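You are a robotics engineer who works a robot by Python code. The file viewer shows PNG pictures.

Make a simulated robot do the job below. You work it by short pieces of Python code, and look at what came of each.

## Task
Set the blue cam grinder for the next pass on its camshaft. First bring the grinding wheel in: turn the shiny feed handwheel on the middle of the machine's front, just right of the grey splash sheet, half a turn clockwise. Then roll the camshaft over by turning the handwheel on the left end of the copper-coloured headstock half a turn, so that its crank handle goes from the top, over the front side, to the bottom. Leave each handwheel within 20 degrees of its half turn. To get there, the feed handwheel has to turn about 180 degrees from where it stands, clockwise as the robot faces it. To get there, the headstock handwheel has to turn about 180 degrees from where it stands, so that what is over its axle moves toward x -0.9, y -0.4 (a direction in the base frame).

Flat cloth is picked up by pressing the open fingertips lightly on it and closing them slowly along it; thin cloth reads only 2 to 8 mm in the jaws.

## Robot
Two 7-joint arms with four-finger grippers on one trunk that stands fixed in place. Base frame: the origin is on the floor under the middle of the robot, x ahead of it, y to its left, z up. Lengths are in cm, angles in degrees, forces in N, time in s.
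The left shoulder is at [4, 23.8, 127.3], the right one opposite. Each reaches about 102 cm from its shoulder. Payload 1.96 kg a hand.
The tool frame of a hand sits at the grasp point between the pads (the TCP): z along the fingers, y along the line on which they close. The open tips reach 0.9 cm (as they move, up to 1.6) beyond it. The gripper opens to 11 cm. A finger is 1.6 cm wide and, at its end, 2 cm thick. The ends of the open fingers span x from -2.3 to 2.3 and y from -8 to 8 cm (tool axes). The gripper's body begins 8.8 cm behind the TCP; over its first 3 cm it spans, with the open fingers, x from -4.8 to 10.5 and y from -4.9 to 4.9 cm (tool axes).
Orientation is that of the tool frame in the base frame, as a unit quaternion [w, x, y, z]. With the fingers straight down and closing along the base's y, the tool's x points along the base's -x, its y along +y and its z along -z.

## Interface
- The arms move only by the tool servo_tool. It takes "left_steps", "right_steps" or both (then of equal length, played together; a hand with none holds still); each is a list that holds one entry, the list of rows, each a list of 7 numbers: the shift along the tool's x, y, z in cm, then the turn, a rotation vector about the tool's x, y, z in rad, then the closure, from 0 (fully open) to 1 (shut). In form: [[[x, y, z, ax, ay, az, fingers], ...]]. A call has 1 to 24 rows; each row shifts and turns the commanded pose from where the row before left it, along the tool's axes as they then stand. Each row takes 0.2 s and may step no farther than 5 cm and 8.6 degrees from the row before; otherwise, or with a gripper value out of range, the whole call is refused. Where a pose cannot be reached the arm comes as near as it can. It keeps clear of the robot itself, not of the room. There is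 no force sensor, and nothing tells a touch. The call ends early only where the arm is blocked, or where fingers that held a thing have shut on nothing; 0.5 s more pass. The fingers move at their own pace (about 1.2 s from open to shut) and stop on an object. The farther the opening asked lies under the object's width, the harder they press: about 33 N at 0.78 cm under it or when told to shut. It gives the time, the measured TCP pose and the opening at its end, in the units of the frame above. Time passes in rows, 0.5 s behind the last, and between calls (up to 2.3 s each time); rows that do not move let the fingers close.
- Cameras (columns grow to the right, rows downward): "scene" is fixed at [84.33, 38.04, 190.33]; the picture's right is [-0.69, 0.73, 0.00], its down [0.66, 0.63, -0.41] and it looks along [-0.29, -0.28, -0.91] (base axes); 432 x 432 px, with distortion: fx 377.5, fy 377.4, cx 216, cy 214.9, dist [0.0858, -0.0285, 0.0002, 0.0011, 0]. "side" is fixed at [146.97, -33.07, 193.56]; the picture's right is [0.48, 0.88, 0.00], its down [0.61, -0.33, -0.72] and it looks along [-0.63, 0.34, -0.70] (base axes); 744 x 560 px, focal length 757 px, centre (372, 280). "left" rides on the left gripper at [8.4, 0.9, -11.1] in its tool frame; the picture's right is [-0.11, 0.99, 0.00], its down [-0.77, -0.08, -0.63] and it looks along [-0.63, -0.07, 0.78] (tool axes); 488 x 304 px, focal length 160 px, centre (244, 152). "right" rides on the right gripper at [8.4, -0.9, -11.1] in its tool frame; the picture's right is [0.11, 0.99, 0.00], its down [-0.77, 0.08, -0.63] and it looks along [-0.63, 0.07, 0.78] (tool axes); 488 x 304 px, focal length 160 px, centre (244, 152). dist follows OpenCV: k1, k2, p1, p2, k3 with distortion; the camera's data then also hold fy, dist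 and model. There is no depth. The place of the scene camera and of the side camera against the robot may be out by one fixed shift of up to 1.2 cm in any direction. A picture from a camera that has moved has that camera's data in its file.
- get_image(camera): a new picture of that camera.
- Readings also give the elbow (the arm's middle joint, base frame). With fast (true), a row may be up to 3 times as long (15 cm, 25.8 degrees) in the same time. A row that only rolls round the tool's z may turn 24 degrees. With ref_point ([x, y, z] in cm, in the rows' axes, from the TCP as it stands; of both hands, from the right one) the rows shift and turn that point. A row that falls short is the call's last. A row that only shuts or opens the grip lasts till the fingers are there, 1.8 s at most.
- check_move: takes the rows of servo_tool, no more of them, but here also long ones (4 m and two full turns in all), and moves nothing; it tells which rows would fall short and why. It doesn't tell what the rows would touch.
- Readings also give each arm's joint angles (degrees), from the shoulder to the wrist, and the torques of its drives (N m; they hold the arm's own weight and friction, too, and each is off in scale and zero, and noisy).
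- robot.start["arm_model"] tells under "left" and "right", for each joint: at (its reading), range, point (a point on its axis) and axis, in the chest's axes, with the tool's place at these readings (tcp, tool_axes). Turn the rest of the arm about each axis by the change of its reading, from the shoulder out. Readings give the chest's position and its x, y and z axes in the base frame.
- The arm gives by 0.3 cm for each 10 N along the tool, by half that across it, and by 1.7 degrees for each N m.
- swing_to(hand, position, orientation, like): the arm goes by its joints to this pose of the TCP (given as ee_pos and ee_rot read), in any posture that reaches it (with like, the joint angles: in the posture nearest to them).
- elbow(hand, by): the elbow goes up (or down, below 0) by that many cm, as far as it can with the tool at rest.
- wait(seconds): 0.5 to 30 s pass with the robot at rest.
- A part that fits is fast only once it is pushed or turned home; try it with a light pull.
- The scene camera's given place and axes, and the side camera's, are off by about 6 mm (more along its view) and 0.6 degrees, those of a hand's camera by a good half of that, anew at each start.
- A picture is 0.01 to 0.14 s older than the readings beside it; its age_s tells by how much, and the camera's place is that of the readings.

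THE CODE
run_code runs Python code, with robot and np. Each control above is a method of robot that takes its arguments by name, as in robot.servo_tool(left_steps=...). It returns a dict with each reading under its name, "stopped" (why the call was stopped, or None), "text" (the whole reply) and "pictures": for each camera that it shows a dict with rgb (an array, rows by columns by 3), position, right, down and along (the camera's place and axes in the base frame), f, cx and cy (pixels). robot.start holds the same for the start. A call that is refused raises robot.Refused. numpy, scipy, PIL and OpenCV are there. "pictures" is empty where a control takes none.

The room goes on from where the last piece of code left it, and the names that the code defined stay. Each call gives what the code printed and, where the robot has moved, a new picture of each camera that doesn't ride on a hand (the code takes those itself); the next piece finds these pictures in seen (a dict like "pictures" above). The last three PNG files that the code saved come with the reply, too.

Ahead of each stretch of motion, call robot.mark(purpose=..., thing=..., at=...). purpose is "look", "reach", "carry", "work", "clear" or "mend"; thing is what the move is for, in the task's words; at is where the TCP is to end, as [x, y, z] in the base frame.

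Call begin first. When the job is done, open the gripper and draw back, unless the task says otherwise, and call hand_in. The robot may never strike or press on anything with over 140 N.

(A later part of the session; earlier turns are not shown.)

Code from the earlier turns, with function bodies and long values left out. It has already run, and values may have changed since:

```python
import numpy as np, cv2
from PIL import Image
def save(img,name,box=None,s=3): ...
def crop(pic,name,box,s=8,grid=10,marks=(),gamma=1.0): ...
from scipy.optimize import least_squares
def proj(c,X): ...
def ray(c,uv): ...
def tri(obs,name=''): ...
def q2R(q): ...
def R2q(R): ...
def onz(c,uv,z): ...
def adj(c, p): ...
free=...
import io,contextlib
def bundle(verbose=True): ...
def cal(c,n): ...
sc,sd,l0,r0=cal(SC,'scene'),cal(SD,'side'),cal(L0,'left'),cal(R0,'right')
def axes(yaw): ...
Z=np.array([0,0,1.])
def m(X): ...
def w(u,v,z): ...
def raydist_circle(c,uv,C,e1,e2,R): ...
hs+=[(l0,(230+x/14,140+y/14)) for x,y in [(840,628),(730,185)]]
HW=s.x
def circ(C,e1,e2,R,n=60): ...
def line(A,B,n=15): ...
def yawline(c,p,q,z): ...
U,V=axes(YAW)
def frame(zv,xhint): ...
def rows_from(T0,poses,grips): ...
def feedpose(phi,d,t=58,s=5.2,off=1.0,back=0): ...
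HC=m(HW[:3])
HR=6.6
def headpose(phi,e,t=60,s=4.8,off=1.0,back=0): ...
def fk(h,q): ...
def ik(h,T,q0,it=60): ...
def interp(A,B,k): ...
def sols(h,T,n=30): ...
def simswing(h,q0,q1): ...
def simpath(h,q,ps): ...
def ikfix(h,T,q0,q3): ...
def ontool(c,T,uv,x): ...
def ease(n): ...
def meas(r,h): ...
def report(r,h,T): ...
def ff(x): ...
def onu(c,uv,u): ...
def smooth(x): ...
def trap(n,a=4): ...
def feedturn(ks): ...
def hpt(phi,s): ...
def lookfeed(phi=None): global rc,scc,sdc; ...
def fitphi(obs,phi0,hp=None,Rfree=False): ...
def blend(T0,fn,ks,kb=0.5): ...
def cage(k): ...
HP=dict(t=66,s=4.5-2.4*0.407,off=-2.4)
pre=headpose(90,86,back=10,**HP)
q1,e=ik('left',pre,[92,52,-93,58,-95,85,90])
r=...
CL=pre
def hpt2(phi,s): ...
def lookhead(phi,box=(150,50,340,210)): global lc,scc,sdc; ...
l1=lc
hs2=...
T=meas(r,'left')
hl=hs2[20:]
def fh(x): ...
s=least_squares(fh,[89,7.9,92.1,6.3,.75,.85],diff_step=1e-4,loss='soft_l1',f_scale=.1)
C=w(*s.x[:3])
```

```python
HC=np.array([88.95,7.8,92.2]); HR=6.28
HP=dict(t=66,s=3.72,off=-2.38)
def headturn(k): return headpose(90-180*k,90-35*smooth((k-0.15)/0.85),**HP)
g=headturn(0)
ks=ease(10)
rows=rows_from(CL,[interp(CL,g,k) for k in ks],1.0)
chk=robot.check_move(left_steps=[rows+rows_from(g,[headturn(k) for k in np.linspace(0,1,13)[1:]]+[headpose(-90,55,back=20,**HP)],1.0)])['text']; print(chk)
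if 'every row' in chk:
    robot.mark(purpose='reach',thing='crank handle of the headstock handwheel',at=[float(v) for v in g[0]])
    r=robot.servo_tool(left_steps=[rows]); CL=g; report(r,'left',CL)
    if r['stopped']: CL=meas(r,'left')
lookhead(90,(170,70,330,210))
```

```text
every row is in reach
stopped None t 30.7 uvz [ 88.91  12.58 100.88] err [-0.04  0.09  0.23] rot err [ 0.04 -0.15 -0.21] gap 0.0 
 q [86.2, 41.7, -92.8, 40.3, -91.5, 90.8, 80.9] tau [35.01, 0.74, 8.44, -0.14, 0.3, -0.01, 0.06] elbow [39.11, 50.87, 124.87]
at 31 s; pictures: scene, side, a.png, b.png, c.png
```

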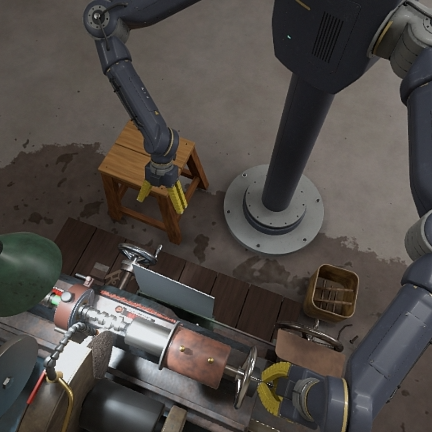

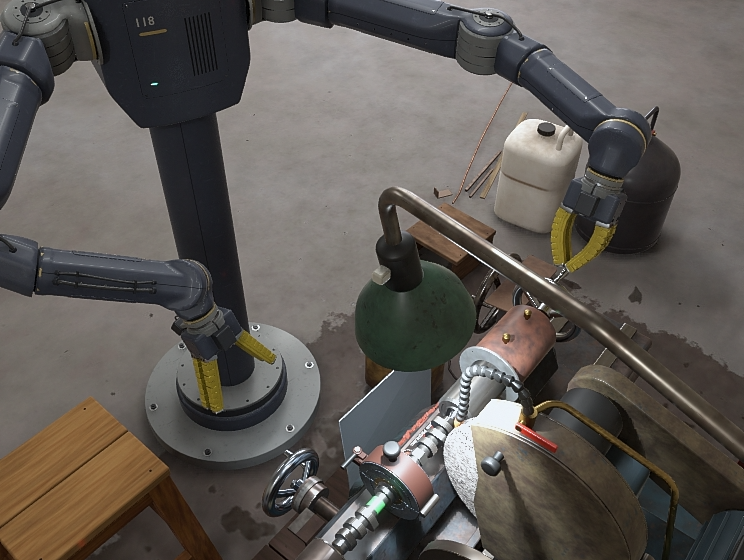

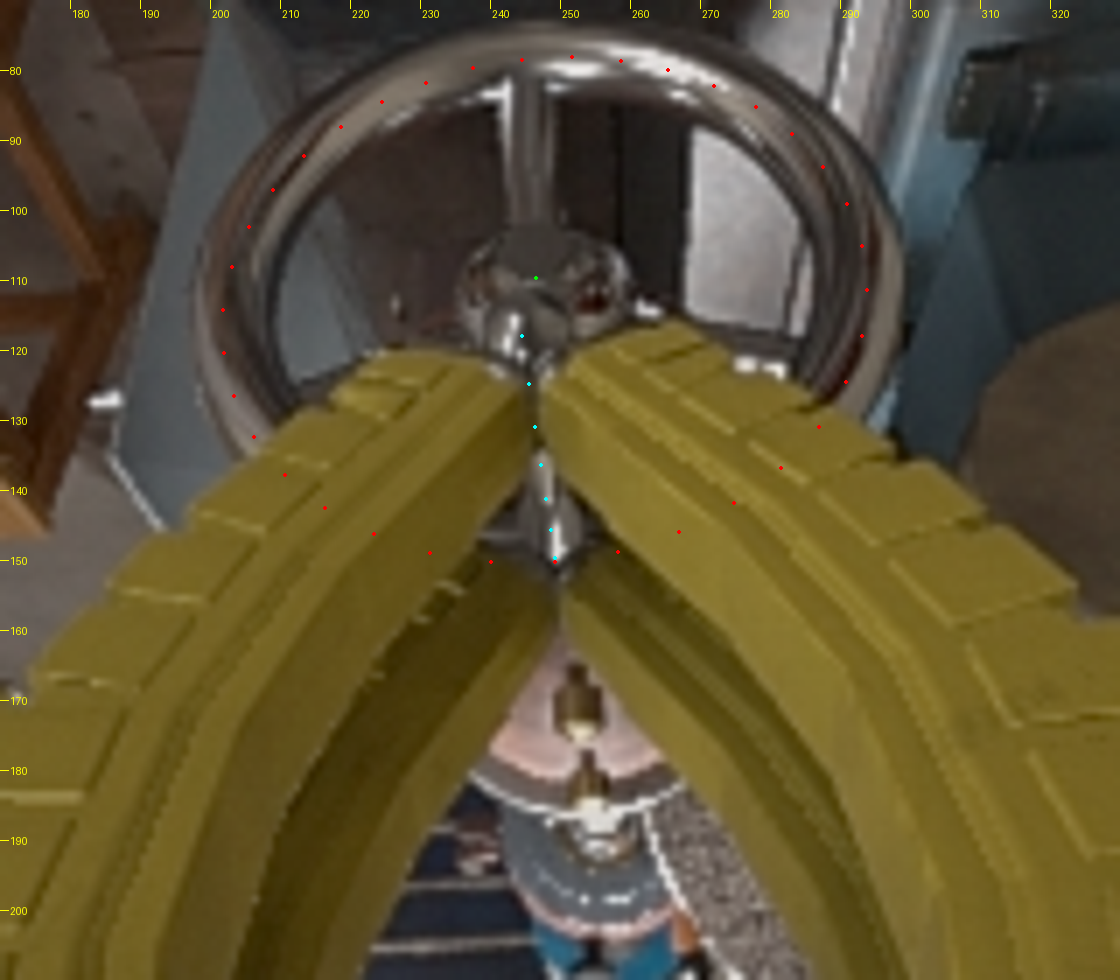

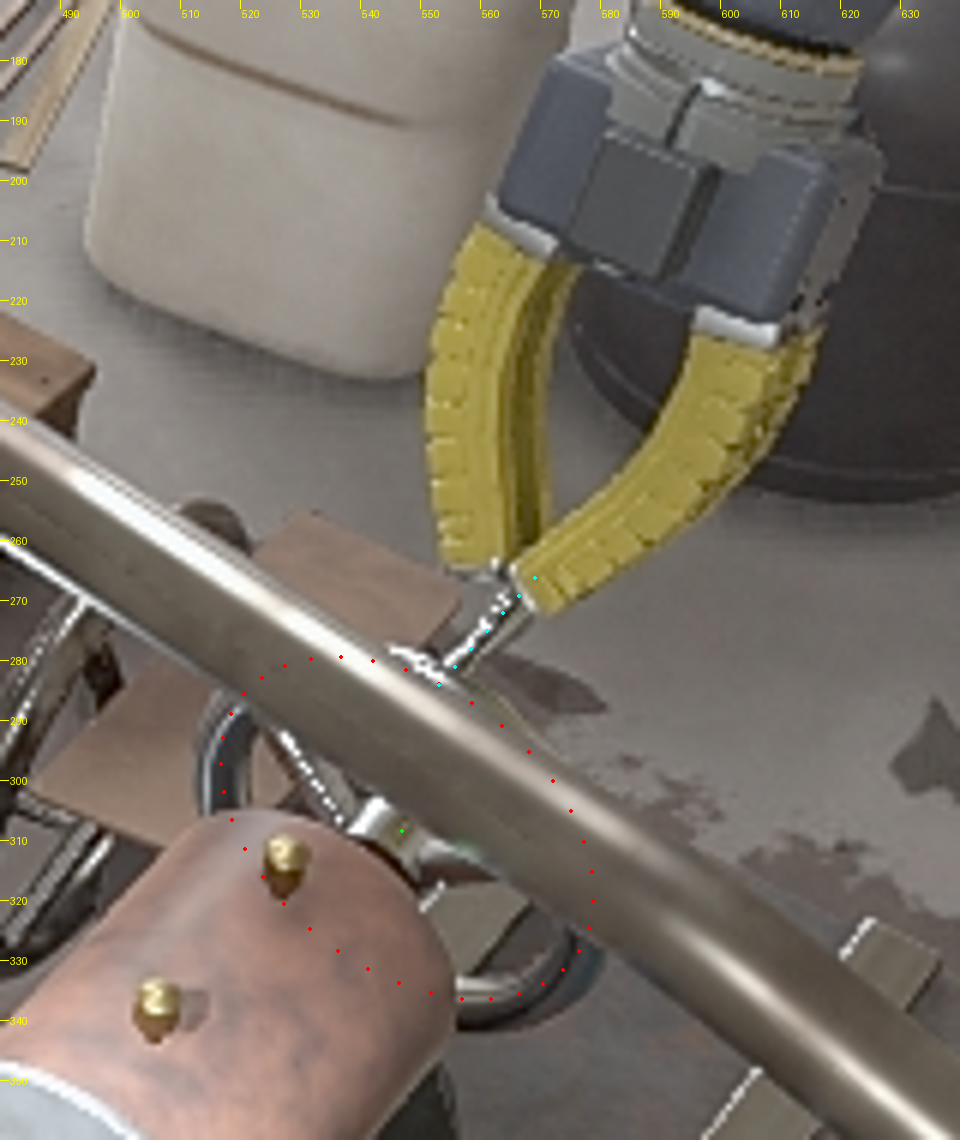

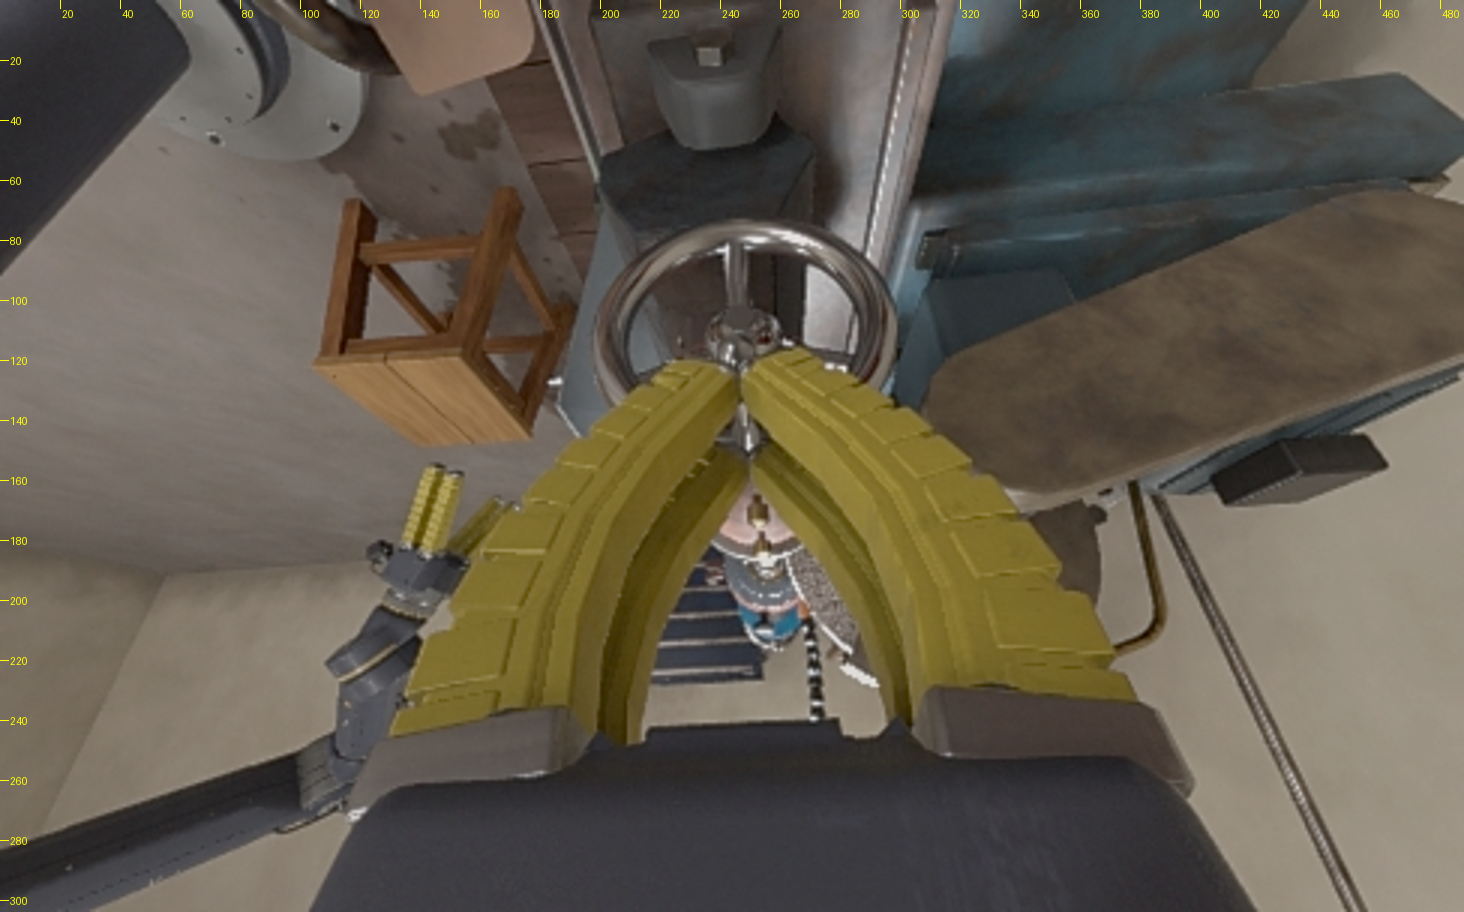

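```python
ks=trap(22,4)
ps=[]
for i,k in enumerate(ks):
    p,R=headturn(k); ps.append((p+R[:,2]*0.3*min(1,(i+1)/1.5)*(1-0.7*smooth((k-0.2)/0.4)),R))
rows=rows_from(CL,ps,1.0)
chk=robot.check_move(left_steps=[rows])['text']; print(chk)
if 'every row' in chk:
    robot.mark(purpose='work',thing='headstock handwheel',at=[float(v) for v in ps[-1][0]])
    r=robot.servo_tool(left_steps=[rows]); CL=ps[-1]; report(r,'left',CL)
    if r['stopped']: CL=meas(r,'left')
lookhead(-90,(160,90,330,270))
```

```text
every row is in reach
stopped None t 35.3 uvz [87.81 12.48 87.74] err [0.06 0.03 0.11] rot err [ 0.1   0.08 -0.21] gap 0.0 
 q [67.6, 54.9, -88.4, 74.8, -115.6, 34.3, 123.7] tau [28.29, 7.44, 12.63, 1.27, -0.39, -0.85, 0.05] elbow [30.14, 58.45, 116.75]
at 35 s; pictures: scene, side, a.png, b.png, c.png
```

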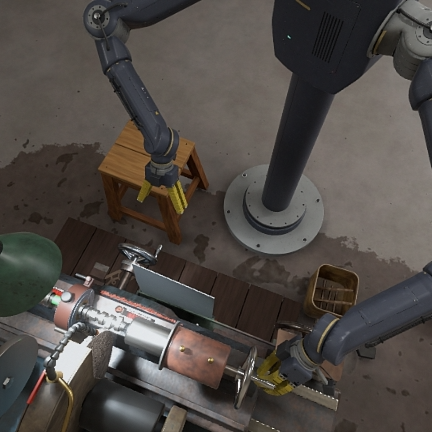

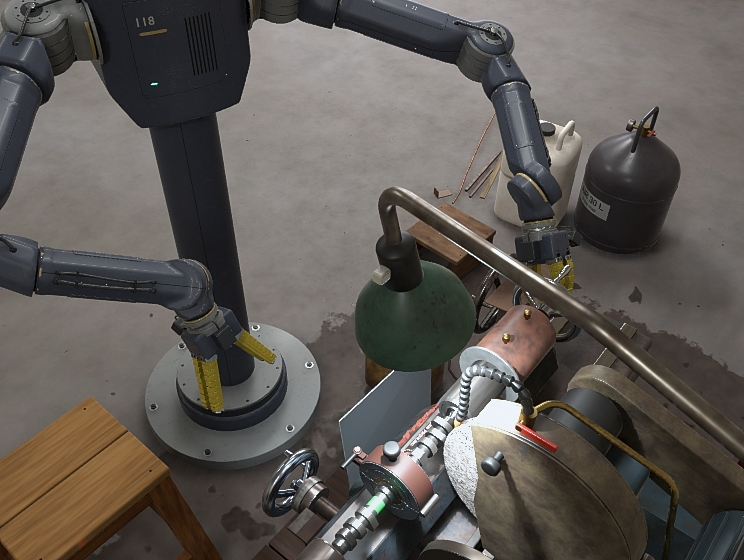

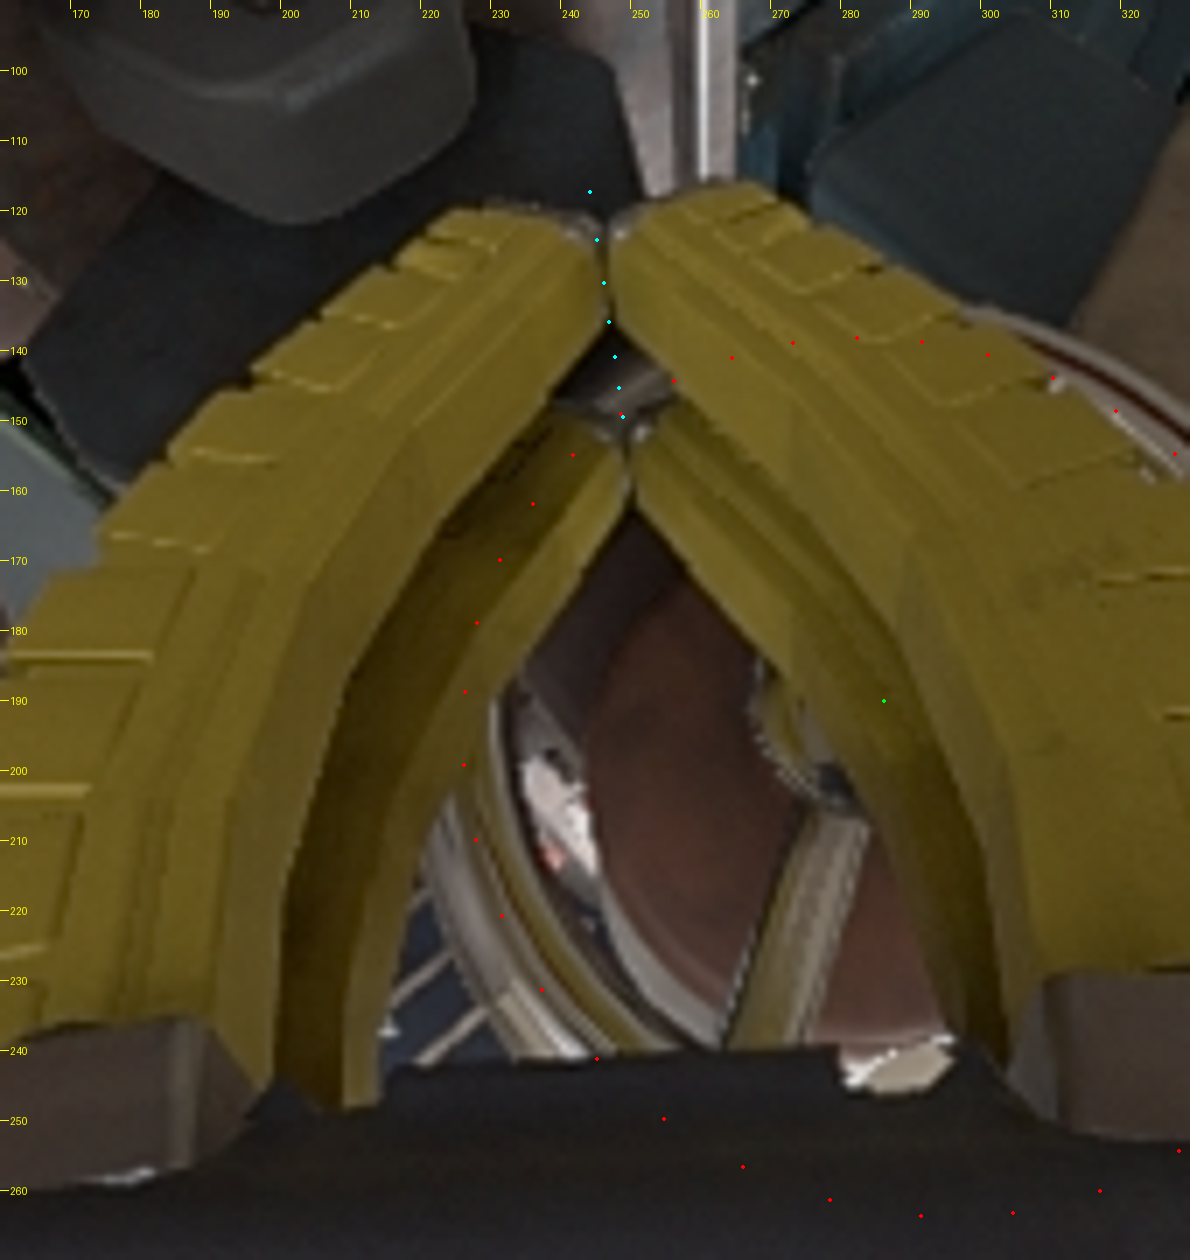

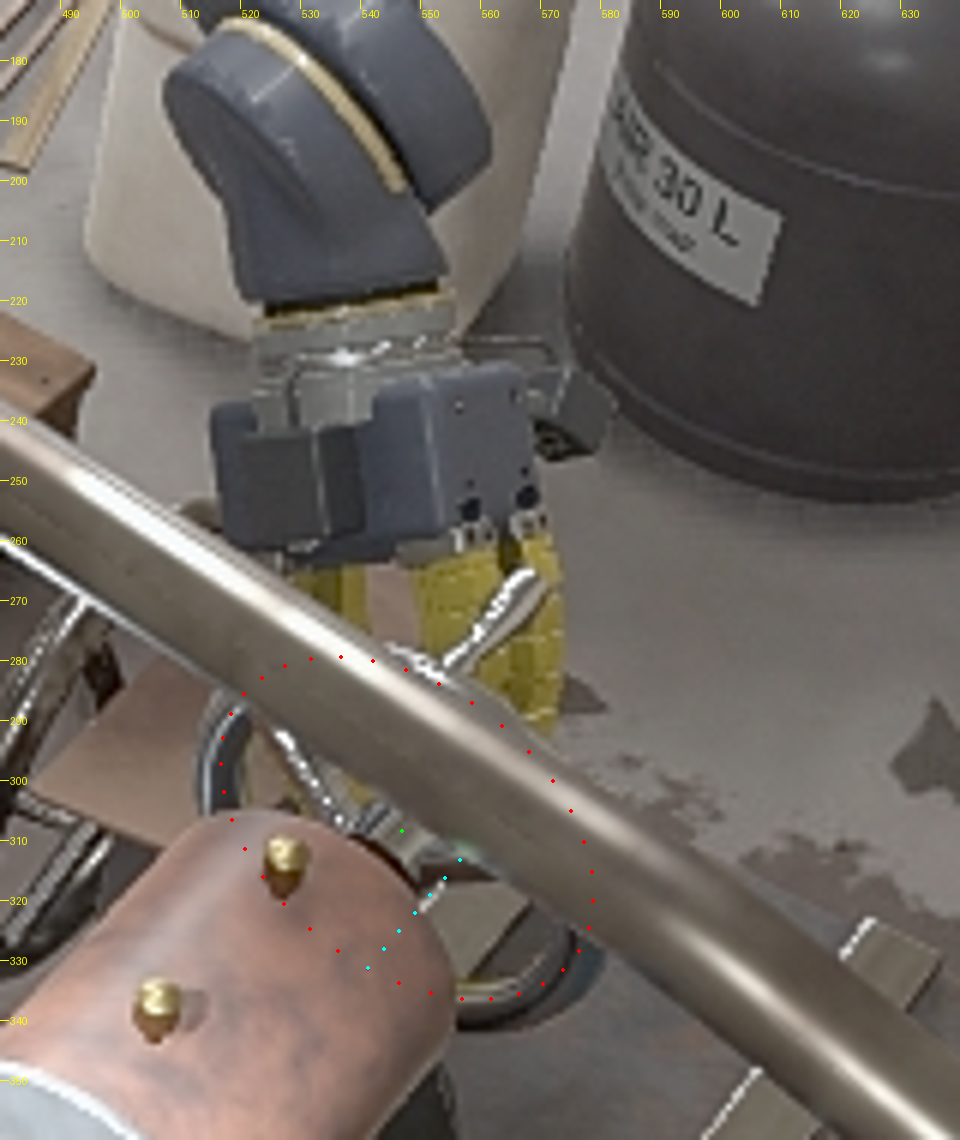

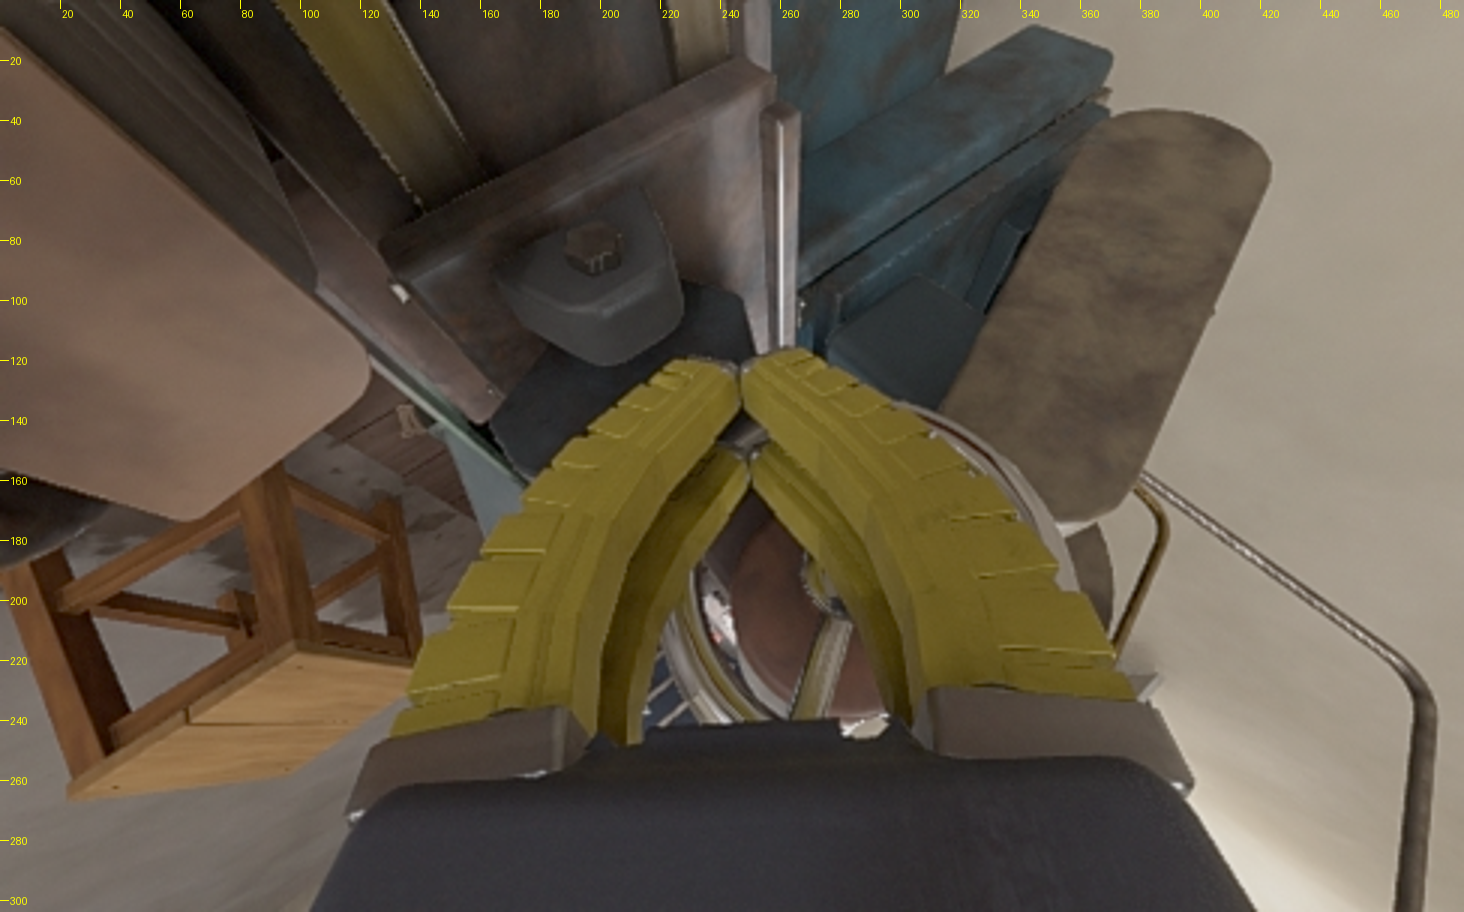

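```python
a=crop(sd,'a.png',(500,255,595,350),7,gamma=0.7); b=crop(sdc,'a.png',(500,255,595,350),7,gamma=0.7)
im=Image.new('RGB',(a.width*2,a.height)); im.paste(a,(0,0)); im.paste(b,(a.width,0)); im.save('a.png')
a=crop(sd,'b.png',(320,390,500,560),5,gamma=0.9); b=crop(sdc,'b.png',(320,390,500,560),5,gamma=0.9)
im=Image.new('RGB',(a.width*2,a.height)); im.paste(a,(0,0)); im.paste(b,(a.width,0)); im.save('b.png')
a=crop(sc,'c.png',(40,280,310,420),6,gamma=0.8); b=crop(scc,'c.png',(40,280,310,420),6,gamma=0.8)
im=Image.new('RGB',(a.width,a.height*2)); im.paste(a,(0,0)); im.paste(b,(0,a.height)); im.save('c.png')
T=meas(r,'left')
for s in (1,6): print(T[1].T@(hpt2(90,s)-T[0]))
```

```text
[-6.69  7.06 -5.96]
[-2.12  7.07 -7.99]
at 35 s; pictures: a.png, b.png, c.png
```

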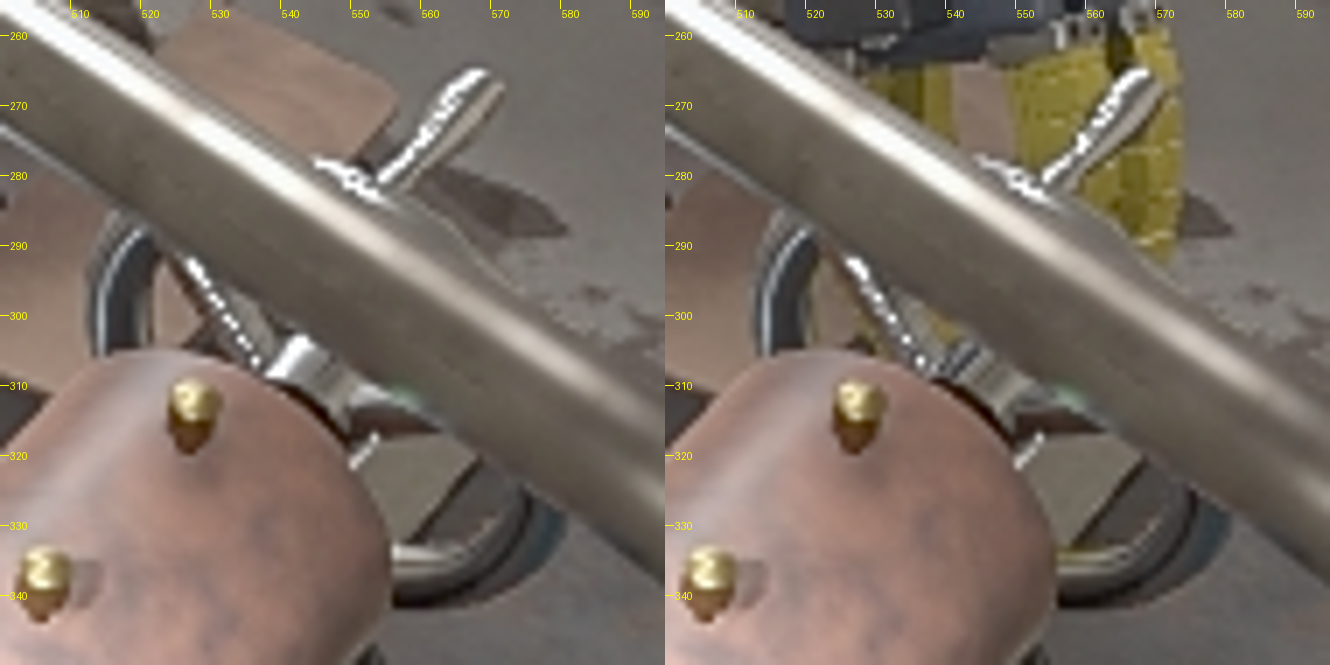

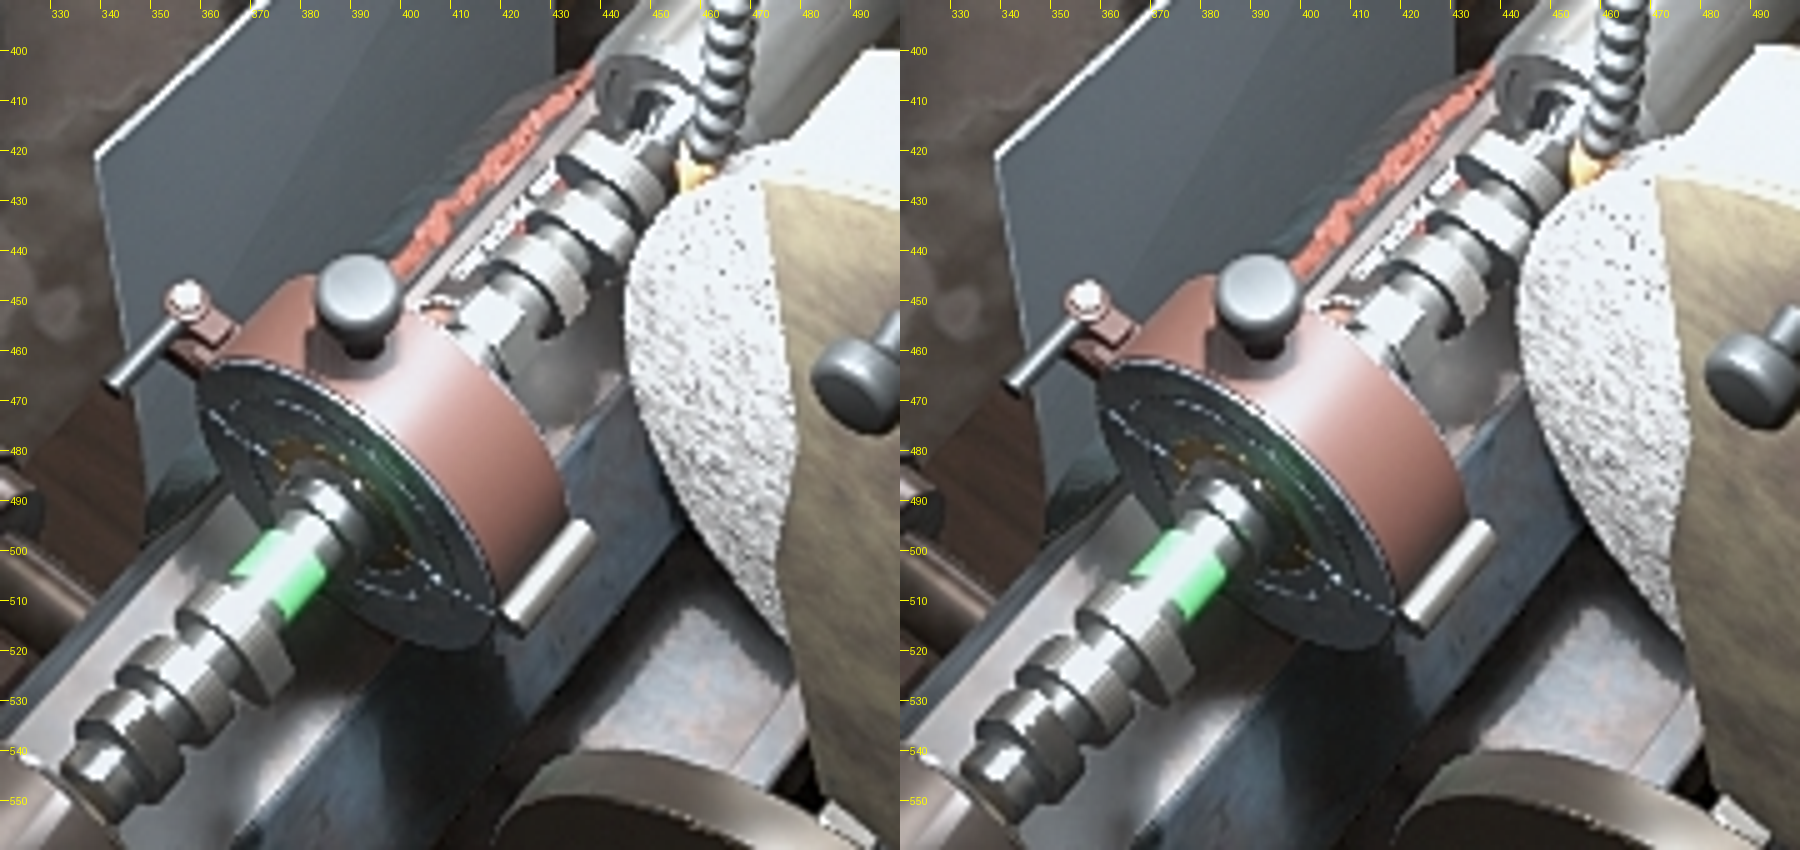

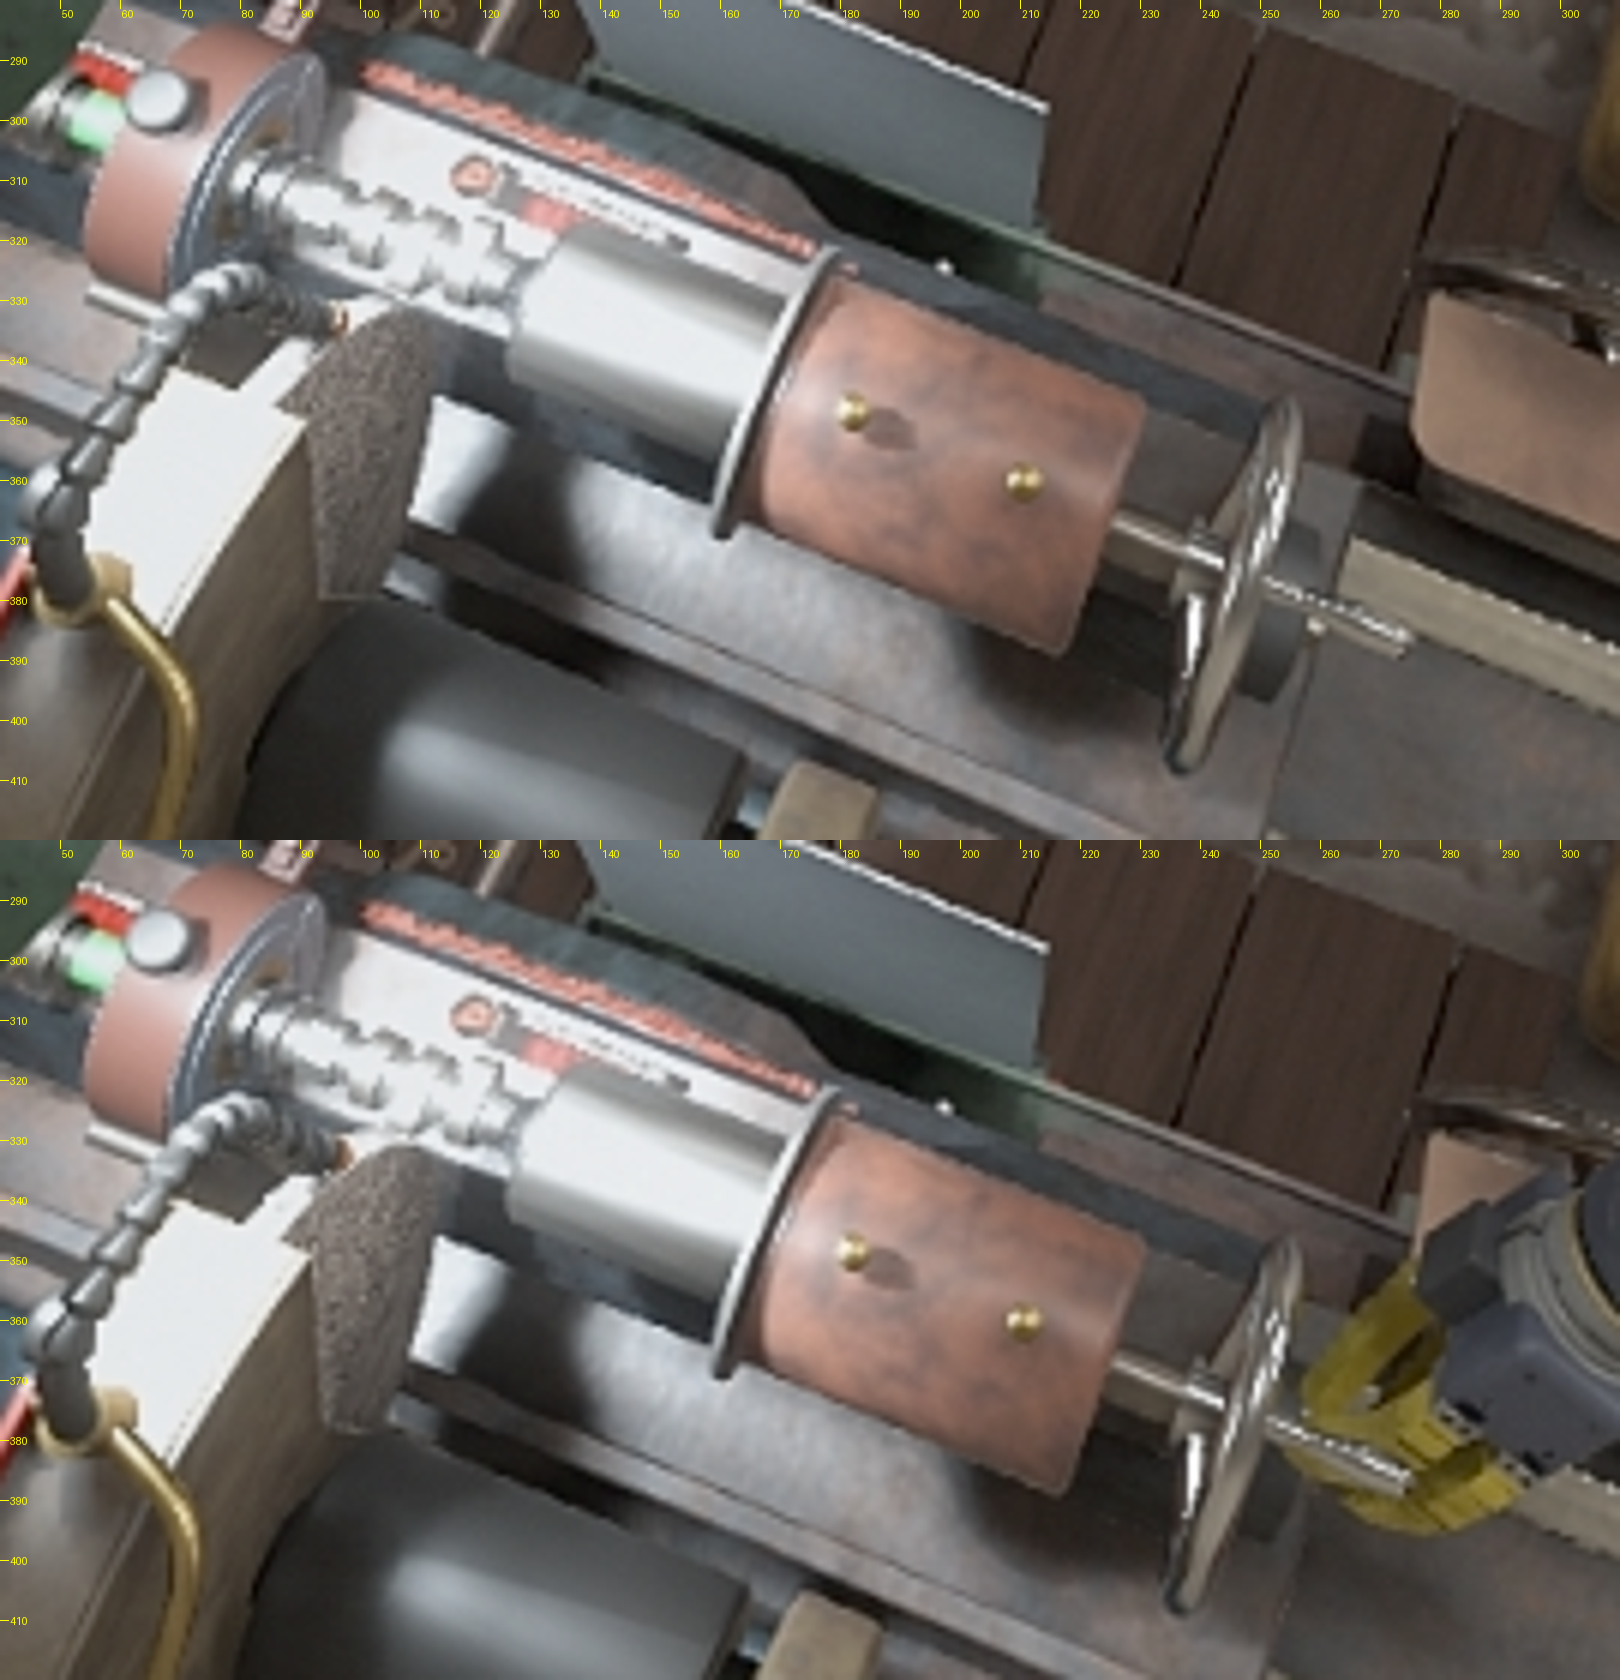

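```python
from scipy.interpolate import CubicSpline
def hpose(phi,e,h,y=0,v=12.1,t=66):
    R=headpose(phi,e,t=t)[1]; d=-U*np.cos(np.radians(e))+Z*np.sin(np.radians(e))
    return hpt2(phi,v-HC[1])+h*d-y*R[:,1],R
def spline(wp,ks):
    wp=np.array(wp,float); L=np.r_[0,np.cumsum(np.linalg.norm(np.diff(wp,axis=0),axis=1))]; return CubicSpline(L/L[-1],wp,bc_type='natural')(ks)
d55=-U*np.cos(np.radians(55))+Z*np.sin(np.radians(55)); D=CL[0]-hpt2(89.5,0)
st=(-D@CL[1][:,1],D@d55,CL[0]@V); print(st)
wp=spline([st,(7.0,-3,12.7),(6.5,1.6,12.9),(4.6,4.6,12.9),(2.1,5.3,12.8),(0.3,4.0,12.6),(0,1.5,12.3),(0,-1.45,12.1)],trap(16,3))
ps=[hpose(89.5,55,h,y,v) for y,h,v in wp]
for T in ps: print(T[1].T@(hpt2(89.5,5.6)-T[0]),end=' ')
gr=[1.0]*5+[0.68]*11
ps+=[ps[-1]]; gr+=[1.0]
ps+=[hpose(89.5-17*k,55,-1.45+0.25*k) for k in ease(4)]; gr+=[1.0]*4
rows=rows_from(CL,ps,gr)
chk=robot.check_move(left_steps=[rows])['text']; print(chk)
rest=[ps[7],ps[15],ps[-1],hpose(50,50,-1.2),hpose(28,46,-1.2),hpose(30,60,2.8,v=12.5),hpose(30,85,2.8,v=12.5)]+[hpose(30-120*k,85-42*smooth(k),2.2,v=12.4) for k in np.linspace(0,1,9)]+[hpose(-90,43,18,v=20)]
print(robot.check_move(left_steps=[rows_from(CL,rest,1.0)])['text'])
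if 'every row' in chk:
    robot.mark(purpose='mend',thing='crank handle of the headstock handwheel',at=[float(v) for v in ps[-1][0]])
    r=robot.servo_tool(left_steps=[rows]); CL=ps[-1]; report(r,'left',CL)
    if r['stopped']: CL=meas(r,'left')
lookhead(72.5,(160,70,330,230))
```

```text
(np.float64(7.159091188172529), np.float64(-8.227768204679581), np.float64(12.451426912643585))
[-2.37  7.15 -7.62] [-2.04  7.12 -6.77] [-1.48  7.07 -5.36] [-0.82  7.02 -3.65] [-0.16  6.97 -1.94] [ 0.5   6.83 -0.24] [1.17 6.45 1.42] [1.84 5.67 2.96] [2.4  4.37 4.15] [2.7  2.6  4.65] [2.56 0.88 4.01] [2.11 0.03 2.5 ] [1.54 0.01 0.71] [ 1.03  0.02 -0.73] [ 0.71  0.01 -1.57] [ 0.6   0.   -1.85] every row is in reach
every row is in reach
stopped None t 41.3 uvz [88.42 12.05 97.03] err [ 0.67 -0.05 -0.18] rot err [-0.11  0.41 -0.23] gap 0.0 
 q [75.5, 57.7, -87.0, 80.3, -117.0, 45.3, 121.7] tau [27.02, 4.39, 11.66, 7.02, 1.23, 0.73, -0.15] elbow [29.67, 59.52, 121.14]
at 41 s; pictures: scene, side, a.png, b.png, c.png
```

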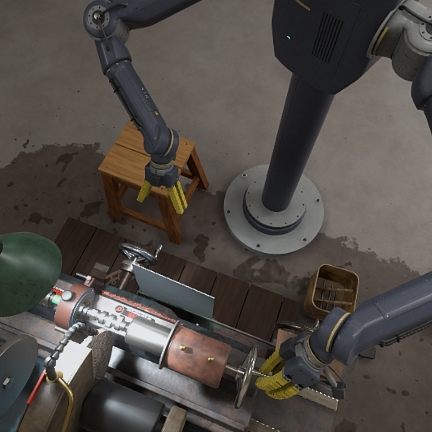

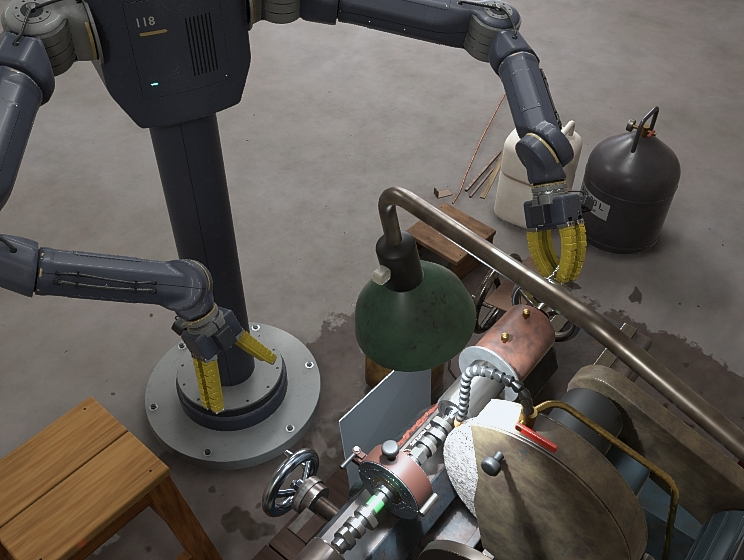

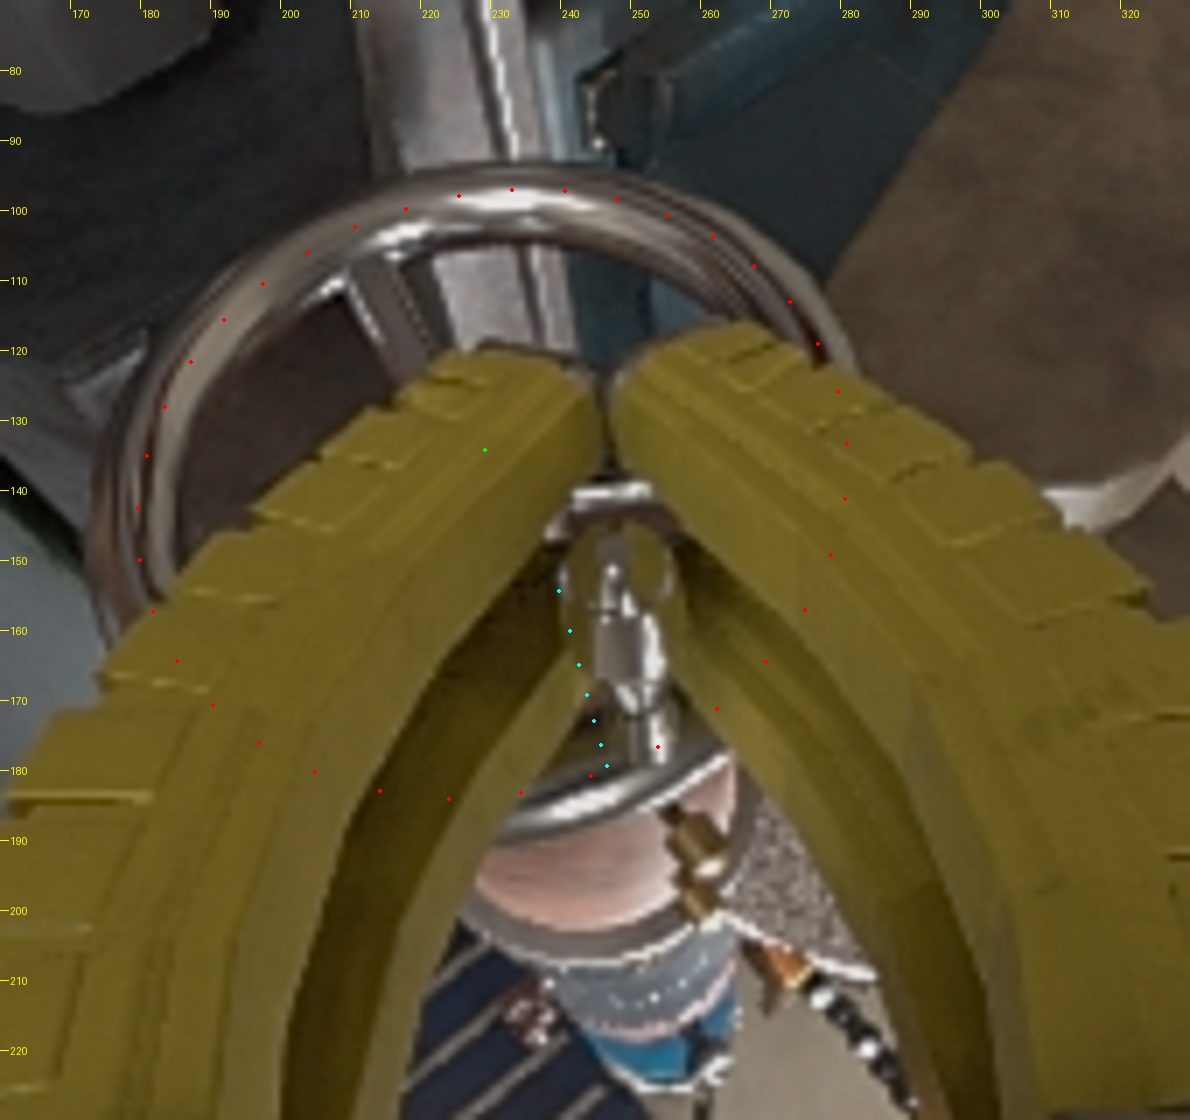

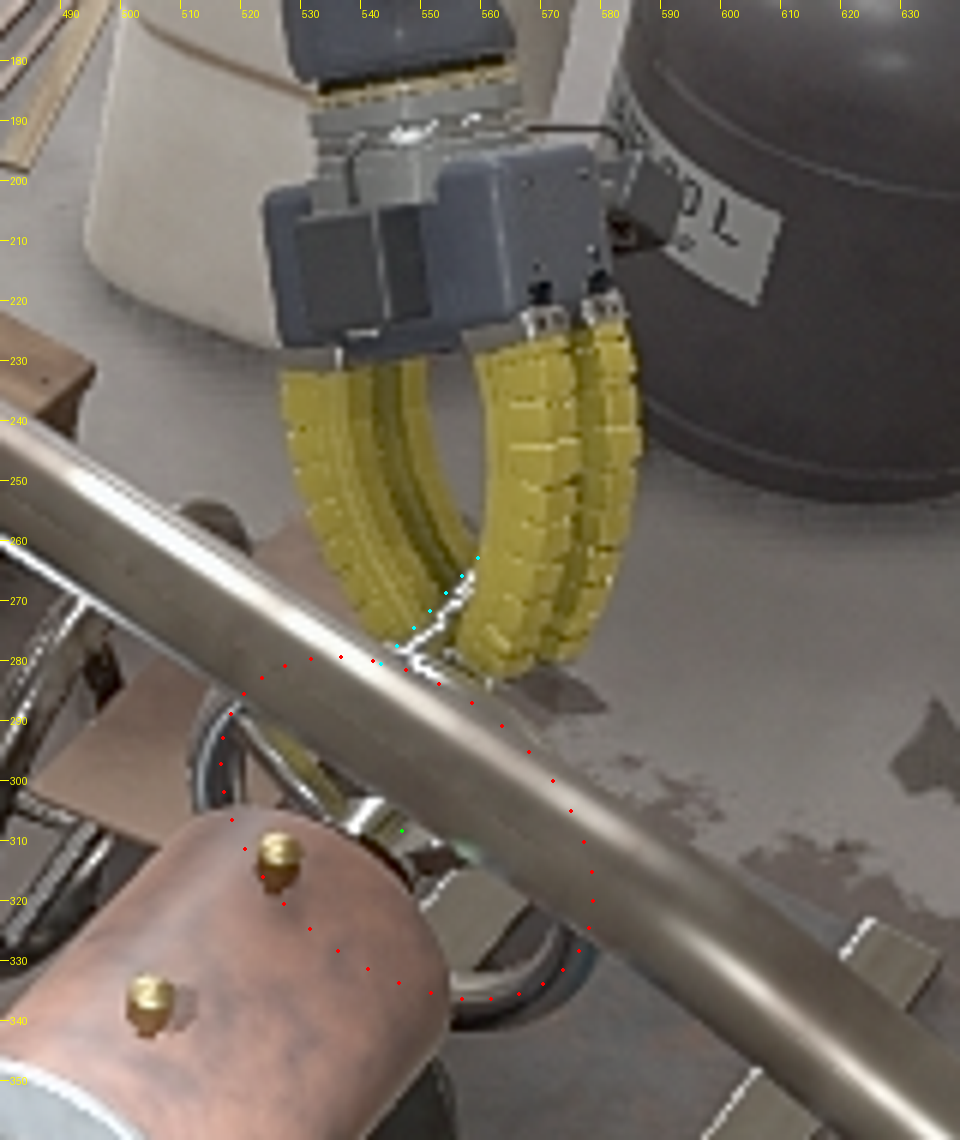

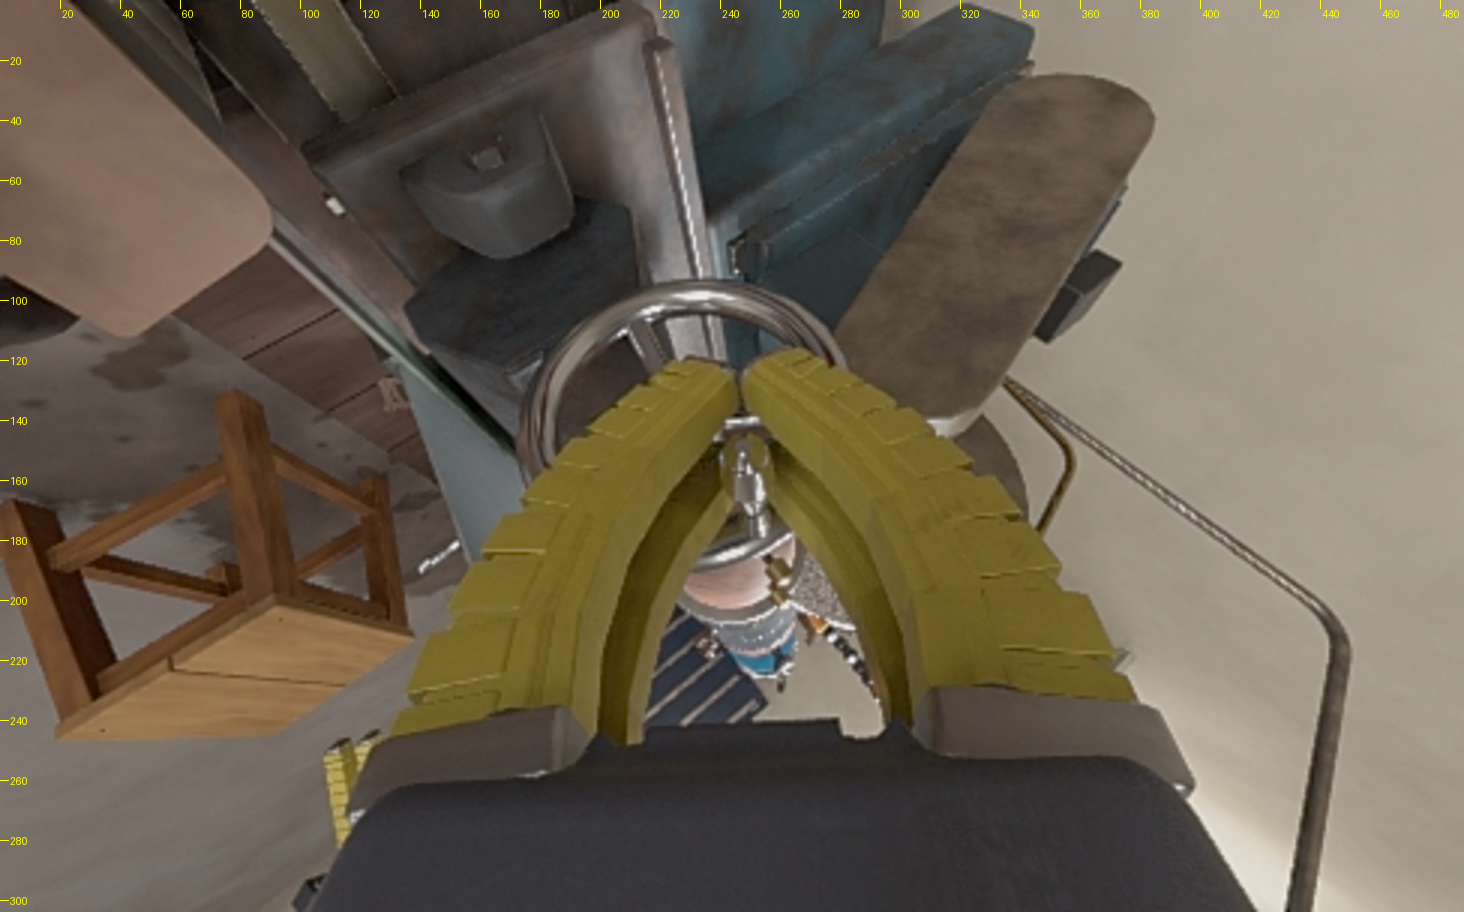

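```python
def track(c0,c1,uv,h=7,srch=12):
    S_=8
    def up(c,x0,y0,x1,y1): return cv2.resize(np.asarray(c['rgb'])[y0:y1,x0:x1].astype(np.float32),None,fx=S_,fy=S_,interpolation=cv2.INTER_CUBIC)
    x,y=int(round(uv[0])),int(round(uv[1]))
    t=up(c0,x-h,y-h,x+h,y+h); im=up(c1,x-h-srch,y-h-srch,x+h+srch,y+h+srch)
    _,mx,_,loc=cv2.minMaxLoc(cv2.matchTemplate(im,t,cv2.TM_CCOEFF_NORMED)); return np.array(loc)/S_-srch,mx
def rock():
    out=[]
    for n in ('o1','o2','knob'):
        o=[];o0=[]
        for c0,c1,k in ((sd,sdc,'sd'),(sc,scc,'sc')):
            uv=np.array(free[n][k]); d,mx=track(c0,c1,uv,5); o.append((c1,uv+d)); o0.append((c0,uv)); print(n,k,d,round(mx,2),end=' | ')
        with contextlib.redirect_stdout(io.StringIO()): D=m(tri(o)-tri(o0))
        print(D); out.append(D)
    return np.median(out,0)
RK=rock()
HC0=np.array([88.95,7.8,92.2]); HC=HC0+[RK[0]*0.75,0,0]
ph=fitphi([(lc,(248,152.5),5.6,.3,1),(lc,(252.7,175.5),1,.5,1)],80,hpt2)
def wrench(r,h):
    q=np.array(r[h+'_joint angles']); p,R,pts,axs=fk(h,q); J=np.cross(axs,p-pts)/100; return J
J=wrench(r,'left'); print(m(J))
```

```text
o1 sd [-1.12 -0.88] 0.96 | o1 sc [ 0.38 -1.  ] 0.98 | [-0.23  0.    0.06]
o2 sd [-1.12 -0.62] 0.96 | o2 sc [ 0.25 -1.  ] 0.98 | [-0.21 -0.02  0.03]
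knob sd [-1.25 -1.  ] 0.97 | knob sc [ 0.5  -0.88] 0.96 | [-0.23  0.01  0.02]
phi [80.05  5.77  0.65] res [ 0.42  0.25 -0.59 -0.34  0.57 -0.69]
[[ 0.28 -0.12  0.73]
 [ 0.11  0.8   0.05]
 [ 0.18 -0.14  0.5 ]
 [-0.32 -0.42  0.04]
 [-0.1  -0.1  -0.02]
 [-0.11  0.09 -0.13]
 [-0.    0.   -0.  ]]
at 41 s; pictures: none, as the robot has not moved
```

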